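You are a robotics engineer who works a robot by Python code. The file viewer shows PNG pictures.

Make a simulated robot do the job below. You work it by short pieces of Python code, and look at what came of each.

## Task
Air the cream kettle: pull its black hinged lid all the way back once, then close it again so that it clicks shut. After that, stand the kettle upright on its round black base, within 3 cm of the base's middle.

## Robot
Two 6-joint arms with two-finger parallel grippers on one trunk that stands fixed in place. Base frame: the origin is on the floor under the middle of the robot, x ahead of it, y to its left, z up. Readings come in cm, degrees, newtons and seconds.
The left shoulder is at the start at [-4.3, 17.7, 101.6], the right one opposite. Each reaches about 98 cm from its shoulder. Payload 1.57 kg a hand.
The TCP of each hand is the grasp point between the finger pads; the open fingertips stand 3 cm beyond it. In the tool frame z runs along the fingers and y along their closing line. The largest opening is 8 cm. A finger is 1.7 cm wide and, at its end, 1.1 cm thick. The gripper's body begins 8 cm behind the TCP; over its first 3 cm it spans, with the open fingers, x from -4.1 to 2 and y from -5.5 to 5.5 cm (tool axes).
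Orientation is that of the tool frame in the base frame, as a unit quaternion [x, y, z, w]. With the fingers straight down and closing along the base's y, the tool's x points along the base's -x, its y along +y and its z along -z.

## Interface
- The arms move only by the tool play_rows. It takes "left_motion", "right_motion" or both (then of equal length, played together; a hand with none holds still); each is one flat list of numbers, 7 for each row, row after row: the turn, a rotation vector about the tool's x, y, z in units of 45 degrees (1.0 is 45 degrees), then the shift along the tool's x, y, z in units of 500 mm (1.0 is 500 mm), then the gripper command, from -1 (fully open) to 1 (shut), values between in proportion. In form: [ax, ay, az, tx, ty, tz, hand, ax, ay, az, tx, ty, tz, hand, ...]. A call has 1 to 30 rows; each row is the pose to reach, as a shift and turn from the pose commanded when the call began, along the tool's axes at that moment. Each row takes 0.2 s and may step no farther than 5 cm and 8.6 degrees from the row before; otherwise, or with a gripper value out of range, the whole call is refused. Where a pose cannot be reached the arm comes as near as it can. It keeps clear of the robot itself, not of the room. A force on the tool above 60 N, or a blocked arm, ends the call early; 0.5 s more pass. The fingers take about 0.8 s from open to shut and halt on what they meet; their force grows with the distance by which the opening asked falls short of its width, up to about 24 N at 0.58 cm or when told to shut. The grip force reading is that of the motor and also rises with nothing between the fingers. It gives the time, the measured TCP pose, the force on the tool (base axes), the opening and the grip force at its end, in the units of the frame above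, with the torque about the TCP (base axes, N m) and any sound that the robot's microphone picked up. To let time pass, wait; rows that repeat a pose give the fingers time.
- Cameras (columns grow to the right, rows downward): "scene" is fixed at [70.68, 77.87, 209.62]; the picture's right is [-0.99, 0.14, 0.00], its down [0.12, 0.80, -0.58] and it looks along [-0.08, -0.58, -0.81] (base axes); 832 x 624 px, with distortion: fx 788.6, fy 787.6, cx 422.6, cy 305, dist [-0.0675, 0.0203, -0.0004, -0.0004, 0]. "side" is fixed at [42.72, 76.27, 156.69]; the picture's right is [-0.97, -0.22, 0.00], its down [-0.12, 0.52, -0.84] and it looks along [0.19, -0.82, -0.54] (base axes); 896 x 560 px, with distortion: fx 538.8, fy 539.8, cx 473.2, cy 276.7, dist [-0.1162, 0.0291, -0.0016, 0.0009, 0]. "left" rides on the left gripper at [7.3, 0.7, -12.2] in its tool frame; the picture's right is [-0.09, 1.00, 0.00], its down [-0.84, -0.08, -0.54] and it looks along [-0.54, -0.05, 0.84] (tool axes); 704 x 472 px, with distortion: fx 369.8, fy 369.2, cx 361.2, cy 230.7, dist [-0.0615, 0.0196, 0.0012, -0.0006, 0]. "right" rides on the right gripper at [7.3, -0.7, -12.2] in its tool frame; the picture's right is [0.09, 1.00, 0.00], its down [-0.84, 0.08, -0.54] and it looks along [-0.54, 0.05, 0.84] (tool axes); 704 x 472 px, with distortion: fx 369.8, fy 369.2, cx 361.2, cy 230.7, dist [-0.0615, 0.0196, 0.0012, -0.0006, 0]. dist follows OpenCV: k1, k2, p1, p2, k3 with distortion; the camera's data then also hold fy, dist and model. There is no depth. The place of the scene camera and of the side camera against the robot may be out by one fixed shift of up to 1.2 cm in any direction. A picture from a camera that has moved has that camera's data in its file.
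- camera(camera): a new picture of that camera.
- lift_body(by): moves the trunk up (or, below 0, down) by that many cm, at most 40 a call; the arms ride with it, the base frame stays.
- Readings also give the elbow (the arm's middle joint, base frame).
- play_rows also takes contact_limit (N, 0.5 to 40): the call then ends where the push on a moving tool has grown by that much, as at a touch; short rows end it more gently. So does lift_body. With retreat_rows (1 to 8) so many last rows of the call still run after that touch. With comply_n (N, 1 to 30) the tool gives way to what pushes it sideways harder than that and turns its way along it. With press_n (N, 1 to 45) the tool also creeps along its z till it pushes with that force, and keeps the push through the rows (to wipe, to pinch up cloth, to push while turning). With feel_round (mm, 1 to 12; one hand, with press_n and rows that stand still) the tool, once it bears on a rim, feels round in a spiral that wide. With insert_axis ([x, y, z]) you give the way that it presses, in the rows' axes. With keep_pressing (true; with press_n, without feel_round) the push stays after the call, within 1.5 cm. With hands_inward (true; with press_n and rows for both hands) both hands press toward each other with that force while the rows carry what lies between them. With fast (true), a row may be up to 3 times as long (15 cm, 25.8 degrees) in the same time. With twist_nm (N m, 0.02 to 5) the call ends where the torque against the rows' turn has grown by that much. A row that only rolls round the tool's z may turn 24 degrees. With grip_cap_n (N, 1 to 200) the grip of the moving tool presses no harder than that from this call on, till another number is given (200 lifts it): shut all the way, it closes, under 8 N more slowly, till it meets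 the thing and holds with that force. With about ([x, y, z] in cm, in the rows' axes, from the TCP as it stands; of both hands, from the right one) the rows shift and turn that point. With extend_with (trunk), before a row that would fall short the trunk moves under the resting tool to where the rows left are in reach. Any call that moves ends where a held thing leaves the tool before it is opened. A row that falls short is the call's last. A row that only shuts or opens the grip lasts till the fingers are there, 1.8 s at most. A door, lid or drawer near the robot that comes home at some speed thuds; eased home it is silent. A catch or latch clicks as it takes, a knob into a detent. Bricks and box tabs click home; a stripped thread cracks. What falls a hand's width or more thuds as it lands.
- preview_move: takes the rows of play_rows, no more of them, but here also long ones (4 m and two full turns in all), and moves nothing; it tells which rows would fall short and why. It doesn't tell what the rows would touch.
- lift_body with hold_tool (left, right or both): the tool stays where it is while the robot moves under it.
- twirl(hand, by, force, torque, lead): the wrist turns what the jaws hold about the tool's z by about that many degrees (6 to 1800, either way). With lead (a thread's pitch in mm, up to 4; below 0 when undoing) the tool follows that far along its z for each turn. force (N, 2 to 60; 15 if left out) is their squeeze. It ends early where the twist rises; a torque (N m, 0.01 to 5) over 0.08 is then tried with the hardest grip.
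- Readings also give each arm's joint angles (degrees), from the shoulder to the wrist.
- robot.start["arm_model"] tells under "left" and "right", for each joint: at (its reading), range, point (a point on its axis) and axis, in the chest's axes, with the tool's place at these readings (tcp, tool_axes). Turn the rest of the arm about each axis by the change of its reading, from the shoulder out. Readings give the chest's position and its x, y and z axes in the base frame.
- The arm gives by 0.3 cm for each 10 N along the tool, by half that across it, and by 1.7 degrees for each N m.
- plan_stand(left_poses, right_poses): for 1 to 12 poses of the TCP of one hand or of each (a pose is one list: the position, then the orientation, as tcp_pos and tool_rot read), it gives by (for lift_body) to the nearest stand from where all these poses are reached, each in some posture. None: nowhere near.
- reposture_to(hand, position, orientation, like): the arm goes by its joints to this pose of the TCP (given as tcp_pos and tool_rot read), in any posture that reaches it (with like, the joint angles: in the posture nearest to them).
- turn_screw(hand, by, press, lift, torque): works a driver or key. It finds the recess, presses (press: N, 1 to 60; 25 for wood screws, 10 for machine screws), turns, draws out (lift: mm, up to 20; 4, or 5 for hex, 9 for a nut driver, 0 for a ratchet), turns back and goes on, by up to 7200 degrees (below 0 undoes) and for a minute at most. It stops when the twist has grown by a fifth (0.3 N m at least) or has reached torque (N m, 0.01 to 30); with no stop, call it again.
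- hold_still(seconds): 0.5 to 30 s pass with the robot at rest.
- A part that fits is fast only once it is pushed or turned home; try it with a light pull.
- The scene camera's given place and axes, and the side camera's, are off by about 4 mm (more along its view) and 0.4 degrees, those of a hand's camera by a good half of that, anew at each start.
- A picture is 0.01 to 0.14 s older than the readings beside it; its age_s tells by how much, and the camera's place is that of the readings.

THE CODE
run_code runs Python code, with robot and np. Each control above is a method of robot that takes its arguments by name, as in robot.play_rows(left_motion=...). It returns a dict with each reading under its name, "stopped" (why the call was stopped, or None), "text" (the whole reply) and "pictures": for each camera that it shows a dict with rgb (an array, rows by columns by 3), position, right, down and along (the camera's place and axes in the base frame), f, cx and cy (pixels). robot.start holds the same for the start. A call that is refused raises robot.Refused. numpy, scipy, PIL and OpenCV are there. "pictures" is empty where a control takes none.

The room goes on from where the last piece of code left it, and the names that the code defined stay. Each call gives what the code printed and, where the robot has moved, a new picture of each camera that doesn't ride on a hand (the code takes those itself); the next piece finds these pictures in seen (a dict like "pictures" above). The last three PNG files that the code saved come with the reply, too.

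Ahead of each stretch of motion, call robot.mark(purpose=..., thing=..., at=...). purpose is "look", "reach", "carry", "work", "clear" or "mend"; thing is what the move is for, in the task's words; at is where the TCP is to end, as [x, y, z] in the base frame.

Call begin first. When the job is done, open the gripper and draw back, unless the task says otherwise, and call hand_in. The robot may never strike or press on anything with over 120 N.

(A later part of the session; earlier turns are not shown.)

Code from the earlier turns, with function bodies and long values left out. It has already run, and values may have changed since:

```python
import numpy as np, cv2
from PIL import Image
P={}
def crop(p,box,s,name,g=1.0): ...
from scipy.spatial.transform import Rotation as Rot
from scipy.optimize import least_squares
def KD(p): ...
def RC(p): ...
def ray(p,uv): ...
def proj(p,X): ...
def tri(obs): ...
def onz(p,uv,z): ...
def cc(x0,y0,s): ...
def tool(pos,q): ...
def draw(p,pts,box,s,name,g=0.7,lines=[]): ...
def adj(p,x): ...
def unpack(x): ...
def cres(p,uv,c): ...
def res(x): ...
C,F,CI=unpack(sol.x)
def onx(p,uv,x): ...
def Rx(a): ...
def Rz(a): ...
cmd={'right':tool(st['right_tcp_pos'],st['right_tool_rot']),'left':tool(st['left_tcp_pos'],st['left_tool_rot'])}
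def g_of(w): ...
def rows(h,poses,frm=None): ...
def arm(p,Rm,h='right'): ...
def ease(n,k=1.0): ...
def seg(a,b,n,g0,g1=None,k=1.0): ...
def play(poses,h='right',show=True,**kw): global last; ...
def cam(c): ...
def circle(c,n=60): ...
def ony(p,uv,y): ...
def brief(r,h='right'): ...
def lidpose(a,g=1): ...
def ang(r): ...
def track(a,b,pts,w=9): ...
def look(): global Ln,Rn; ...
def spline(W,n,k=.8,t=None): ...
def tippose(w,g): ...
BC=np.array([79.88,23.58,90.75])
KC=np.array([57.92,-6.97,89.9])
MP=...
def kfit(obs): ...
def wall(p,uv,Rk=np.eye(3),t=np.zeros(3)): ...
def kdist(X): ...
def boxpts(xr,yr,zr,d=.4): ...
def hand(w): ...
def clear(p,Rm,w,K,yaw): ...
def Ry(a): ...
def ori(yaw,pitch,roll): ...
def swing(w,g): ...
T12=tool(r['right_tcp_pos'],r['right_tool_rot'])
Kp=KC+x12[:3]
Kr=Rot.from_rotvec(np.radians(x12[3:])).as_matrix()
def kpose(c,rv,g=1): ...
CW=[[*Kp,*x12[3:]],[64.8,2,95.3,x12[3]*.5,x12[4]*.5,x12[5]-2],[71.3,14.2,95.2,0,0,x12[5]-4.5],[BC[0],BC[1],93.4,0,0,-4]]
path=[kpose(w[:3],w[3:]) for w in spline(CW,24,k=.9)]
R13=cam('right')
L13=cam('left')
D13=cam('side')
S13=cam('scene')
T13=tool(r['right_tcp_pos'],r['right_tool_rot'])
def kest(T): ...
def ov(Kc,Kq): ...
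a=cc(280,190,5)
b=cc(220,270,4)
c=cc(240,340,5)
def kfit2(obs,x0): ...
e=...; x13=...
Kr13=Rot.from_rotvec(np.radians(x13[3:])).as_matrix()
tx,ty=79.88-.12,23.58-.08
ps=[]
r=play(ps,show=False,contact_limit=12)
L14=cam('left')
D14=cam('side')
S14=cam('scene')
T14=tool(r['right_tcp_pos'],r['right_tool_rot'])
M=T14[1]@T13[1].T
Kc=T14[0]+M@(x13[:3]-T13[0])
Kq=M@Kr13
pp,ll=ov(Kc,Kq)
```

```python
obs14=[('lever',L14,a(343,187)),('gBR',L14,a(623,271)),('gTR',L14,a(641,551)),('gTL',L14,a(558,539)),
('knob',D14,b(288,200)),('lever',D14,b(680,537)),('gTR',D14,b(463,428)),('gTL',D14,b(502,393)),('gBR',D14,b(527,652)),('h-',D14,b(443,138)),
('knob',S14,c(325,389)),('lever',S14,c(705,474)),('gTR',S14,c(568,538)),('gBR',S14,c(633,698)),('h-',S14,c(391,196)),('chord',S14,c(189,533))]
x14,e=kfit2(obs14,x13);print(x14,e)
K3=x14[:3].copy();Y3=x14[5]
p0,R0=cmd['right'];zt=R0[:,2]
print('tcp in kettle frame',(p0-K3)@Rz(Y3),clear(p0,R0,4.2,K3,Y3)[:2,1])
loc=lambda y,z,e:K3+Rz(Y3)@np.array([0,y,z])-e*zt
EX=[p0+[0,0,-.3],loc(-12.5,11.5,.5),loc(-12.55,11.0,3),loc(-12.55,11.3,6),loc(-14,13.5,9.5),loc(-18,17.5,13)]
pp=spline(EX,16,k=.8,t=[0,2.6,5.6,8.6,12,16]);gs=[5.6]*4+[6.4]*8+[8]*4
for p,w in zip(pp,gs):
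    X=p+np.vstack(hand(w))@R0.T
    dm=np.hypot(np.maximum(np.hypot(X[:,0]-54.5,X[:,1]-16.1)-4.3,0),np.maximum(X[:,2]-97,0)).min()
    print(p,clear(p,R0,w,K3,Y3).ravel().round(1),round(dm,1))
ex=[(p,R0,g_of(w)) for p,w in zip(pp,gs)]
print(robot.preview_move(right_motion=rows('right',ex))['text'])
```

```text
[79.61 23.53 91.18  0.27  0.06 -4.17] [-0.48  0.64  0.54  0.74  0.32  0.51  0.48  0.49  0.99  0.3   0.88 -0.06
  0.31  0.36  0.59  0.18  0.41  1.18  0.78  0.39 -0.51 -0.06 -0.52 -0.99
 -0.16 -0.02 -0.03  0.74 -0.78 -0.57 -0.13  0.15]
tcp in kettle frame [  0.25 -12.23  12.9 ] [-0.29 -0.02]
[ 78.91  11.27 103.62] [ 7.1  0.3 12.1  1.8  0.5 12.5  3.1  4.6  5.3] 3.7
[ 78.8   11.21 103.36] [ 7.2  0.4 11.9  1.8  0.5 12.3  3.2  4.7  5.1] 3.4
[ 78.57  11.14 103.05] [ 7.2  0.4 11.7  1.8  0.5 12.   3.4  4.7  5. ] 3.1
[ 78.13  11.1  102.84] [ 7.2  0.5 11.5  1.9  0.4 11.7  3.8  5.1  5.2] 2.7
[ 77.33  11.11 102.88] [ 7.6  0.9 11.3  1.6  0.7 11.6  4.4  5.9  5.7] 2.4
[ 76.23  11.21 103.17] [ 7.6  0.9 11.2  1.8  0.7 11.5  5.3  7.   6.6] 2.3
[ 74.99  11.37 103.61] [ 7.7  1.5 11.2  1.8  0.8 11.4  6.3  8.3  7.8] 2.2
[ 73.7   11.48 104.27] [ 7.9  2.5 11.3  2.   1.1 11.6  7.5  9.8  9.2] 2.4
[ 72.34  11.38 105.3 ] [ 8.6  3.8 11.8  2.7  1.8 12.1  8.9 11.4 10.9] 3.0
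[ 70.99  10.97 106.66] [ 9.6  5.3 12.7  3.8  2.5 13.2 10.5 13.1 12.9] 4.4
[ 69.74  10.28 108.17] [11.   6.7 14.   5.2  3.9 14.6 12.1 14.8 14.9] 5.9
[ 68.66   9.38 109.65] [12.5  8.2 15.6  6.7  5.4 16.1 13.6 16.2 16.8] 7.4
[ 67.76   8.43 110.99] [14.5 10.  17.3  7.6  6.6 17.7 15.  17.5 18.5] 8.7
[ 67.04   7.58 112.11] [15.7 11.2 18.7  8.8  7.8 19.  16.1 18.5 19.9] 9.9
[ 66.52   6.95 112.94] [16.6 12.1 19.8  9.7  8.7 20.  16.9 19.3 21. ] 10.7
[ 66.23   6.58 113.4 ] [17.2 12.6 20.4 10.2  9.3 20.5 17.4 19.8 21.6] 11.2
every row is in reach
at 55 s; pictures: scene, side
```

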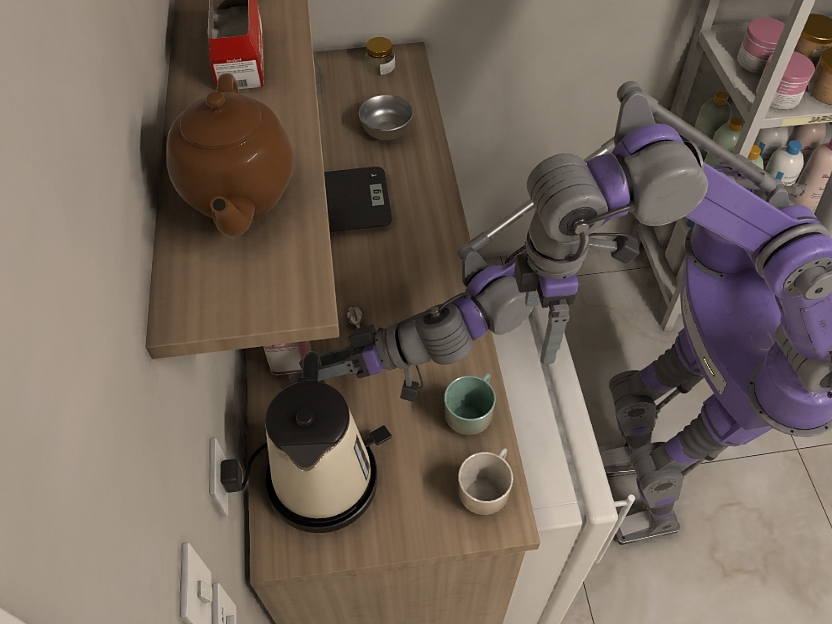

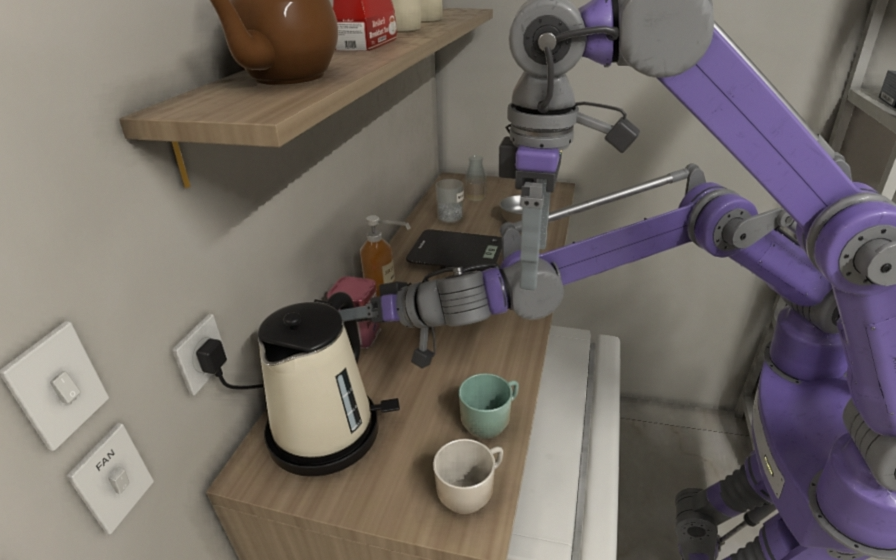

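```python
r=play([(p0+[0,0,-.15],R0,1),(p0+[0,0,-.3],R0,1)],show=False);print(r['right_tcp_pos'],r['right_ft_force'],r['right_ft_torque'],r['stopped'])
robot.mark(purpose='clear',thing="cream kettle on its base",at=[float(v) for v in ex[-1][0]])
r=play([(*cmd['right'],g_of(5.6))],show=False);brief(r);print(cmd['right'][0])
T=tool(r['right_tcp_pos'],r['right_tool_rot']);print(clear(*T,r['right_finger_gap'],K3,Y3)[:2,1])
L15=cam('left');d=track(L14,L15,[a(343,187),a(610,280),a(625,535)]);print(d)
if np.linalg.norm(r['right_ft_force'])<3 and np.abs(d).max()<3 and np.linalg.norm(T[0]-cmd['right'][0])<.45:
    r=play(ex,show=False);brief(r)
L16=cam('left');D16=cam('side');S16=cam('scene');R16=cam('right')
draw(R16,[],(0,0,704,472),2,'c1.png',0.7)
draw(D16,[],(220,270,400,490),4,'c2.png',0.5)
draw(L16,[],(280,190,470,370),5,'c3.png',0.5)
```

```text
[78.93, 11.17, 104.08] [1.6, -3.0, 1.5] [-1.07, 0.06, -0.01] None
t: 58.3
right_tcp_pos: [78.75, 11.19, 104.06]
right_tool_rot: [0.278, 0.777, 0.144, 0.546]
right_ft_force: [-0.8, -0.3, -0.4]
right_mean force: [-0.04, -0.03, -1.56]
right_ft_torque: [-0.02, -0.02, -0.01]
right_finger_gap: 5.58
right_grip_force: 0.1
right_joint angles: [-26.6, 51.2, 0.0, 96.7, -63.8, 34.0, 103.0]
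right_elbow: [21.95, -5.69, 120.14]
stopped: None
[ 78.97  11.31 103.78]
[0.4  0.19]
[[-0.38 -0.43]
 [-0.44 -0.18]
 [-0.22 -0.27]]
t: 61.9
right_tcp_pos: [66.14, 6.74, 113.33]
right_tool_rot: [0.275, 0.777, 0.142, 0.547]
right_ft_force: [-0.2, 0.1, -0.5]
right_ft_torque: [-0.03, -0.01, 0.02]
right_finger_gap: 7.99
right_grip_force: 0.0
right_joint angles: [-28.9, 22.3, 0.0, 101.3, -65.2, 36.2, 104.2]
right_elbow: [10.74, -11.42, 131.6]
stopped: None
at 62 s; pictures: scene, side, c1.png, c2.png, c3.png
```

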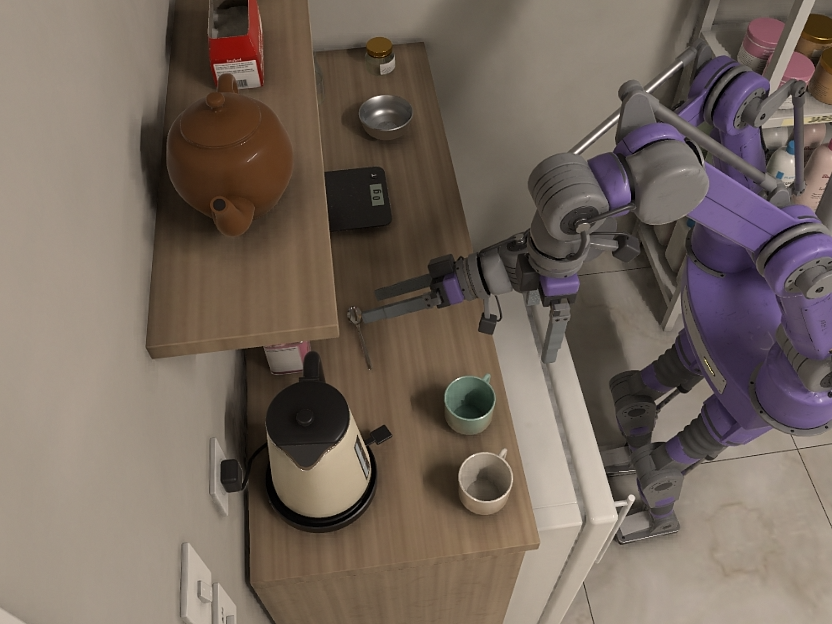

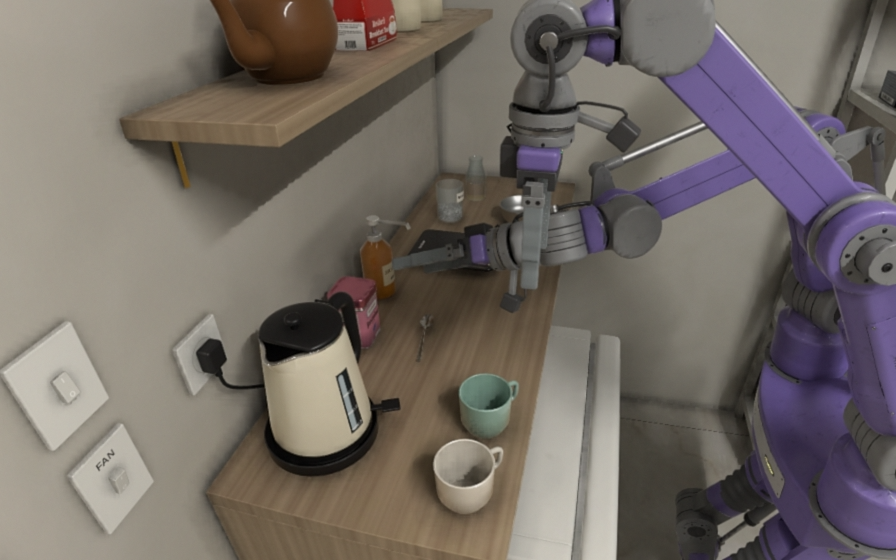

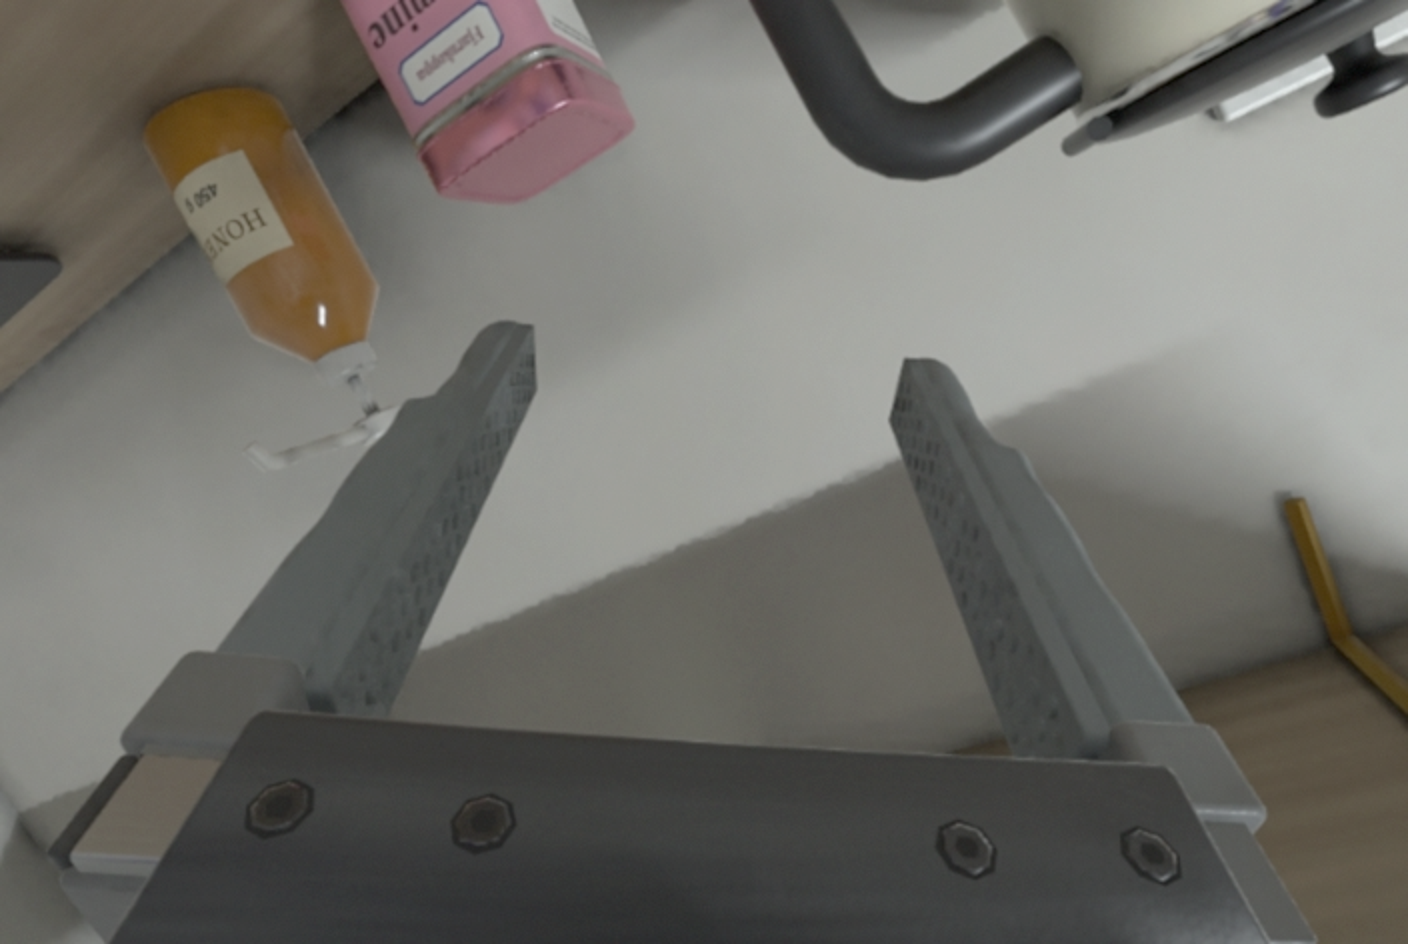

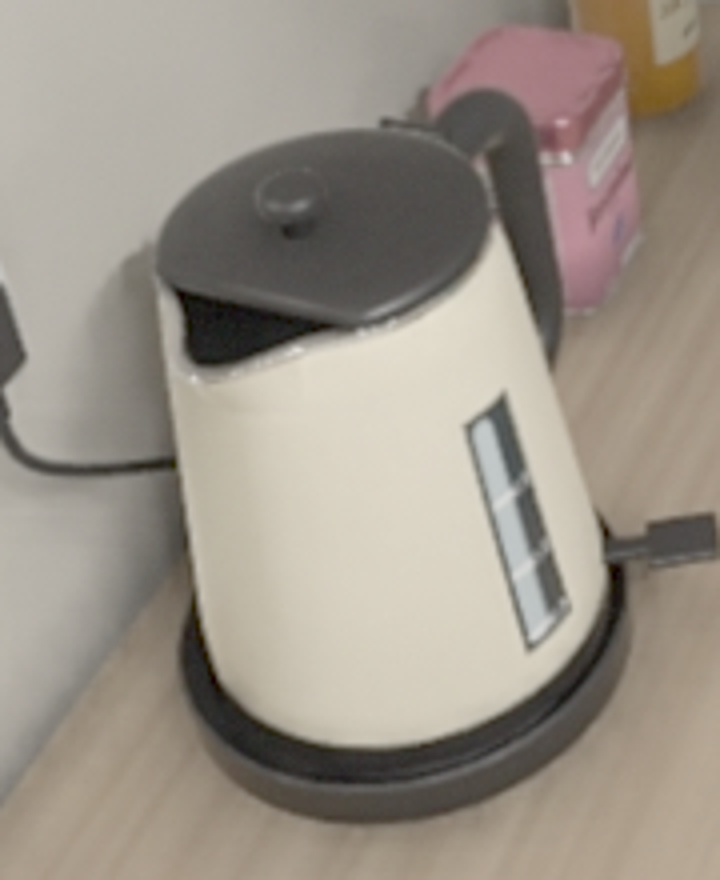

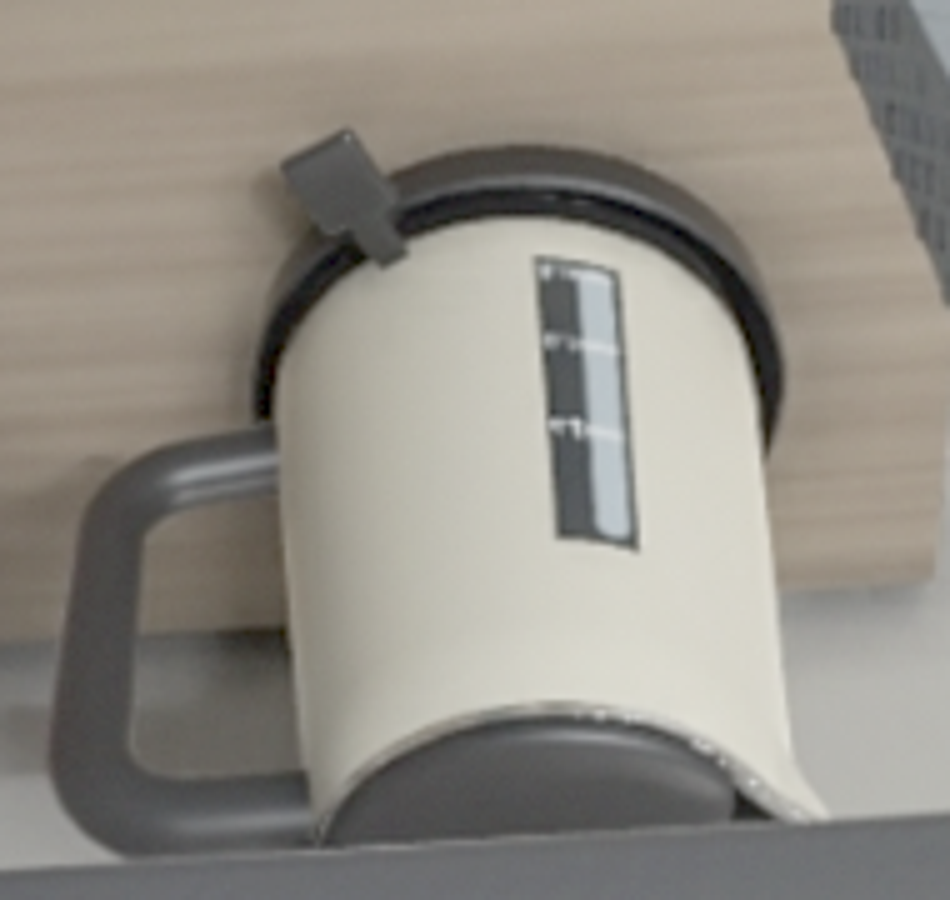

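```python
new={id(L14):L16,id(D14):D16,id(S14):S16}
obs=[]
for k,p,uv in obs14:
    d=track(p,new[id(p)],[uv],w=4)[0]
    if np.abs(d).max()<2: obs.append((k,new[id(p)],np.array(uv)+d))
x16,e=kfit2(obs,x14);print(len(obs),x16,np.abs(e).max())
print('off centre',np.linalg.norm(x16[:2]+[.12,.08]-CI['base_in'][:2]))
Image.fromarray(np.hstack([P['scene']['rgb'][:,130:560],S16['rgb'][:,130:560]])).resize((1290,936)).save('c1.png')
```

```text
14 [79.64 23.53 91.2   0.31 -0.17 -3.73] 2.295034546409738
off centre 0.11674656695692856
at 62 s; pictures: c1.png
```

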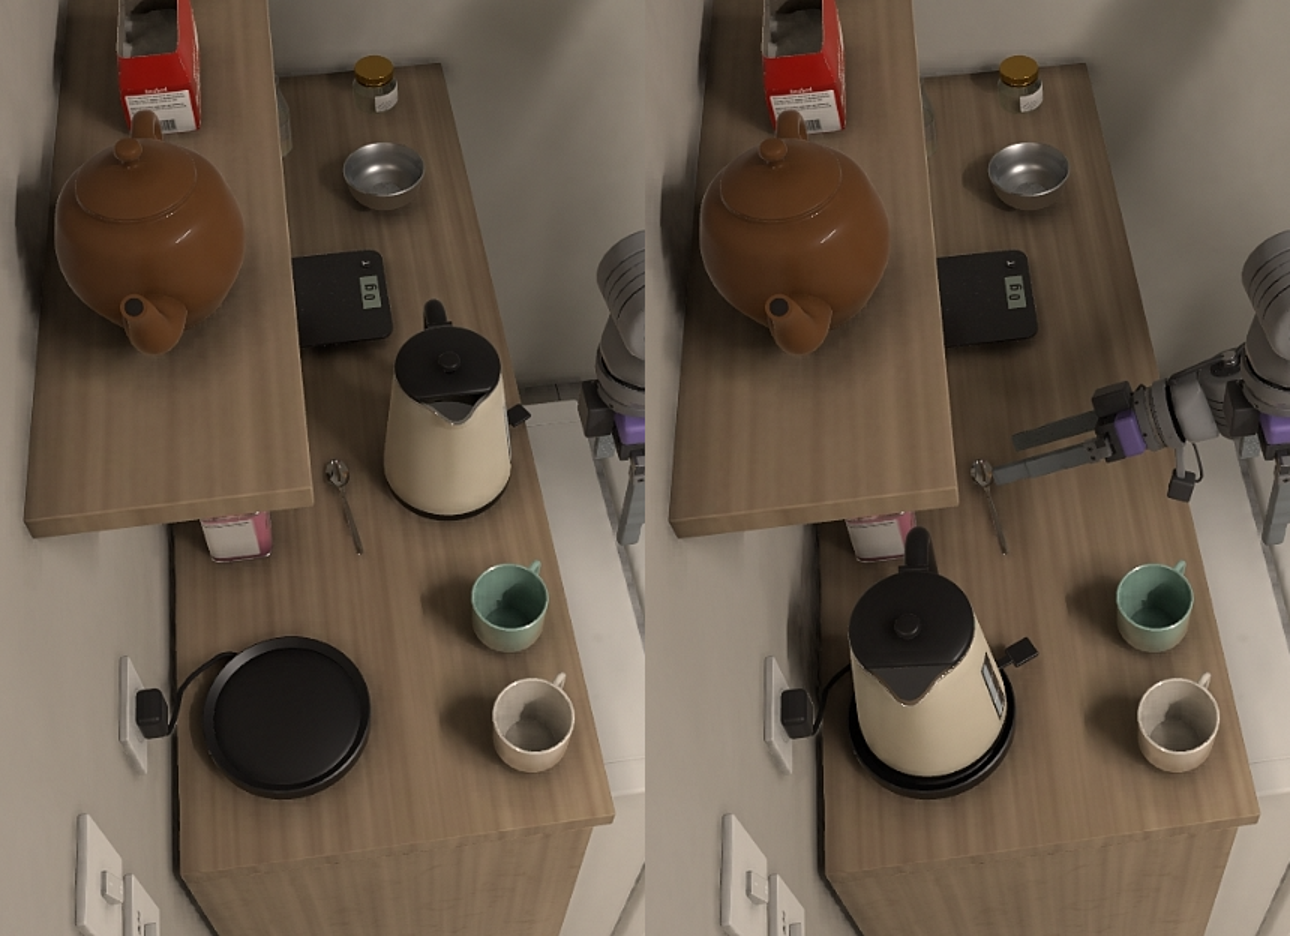

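Request:
hand_in()

```text
Handed in.
```

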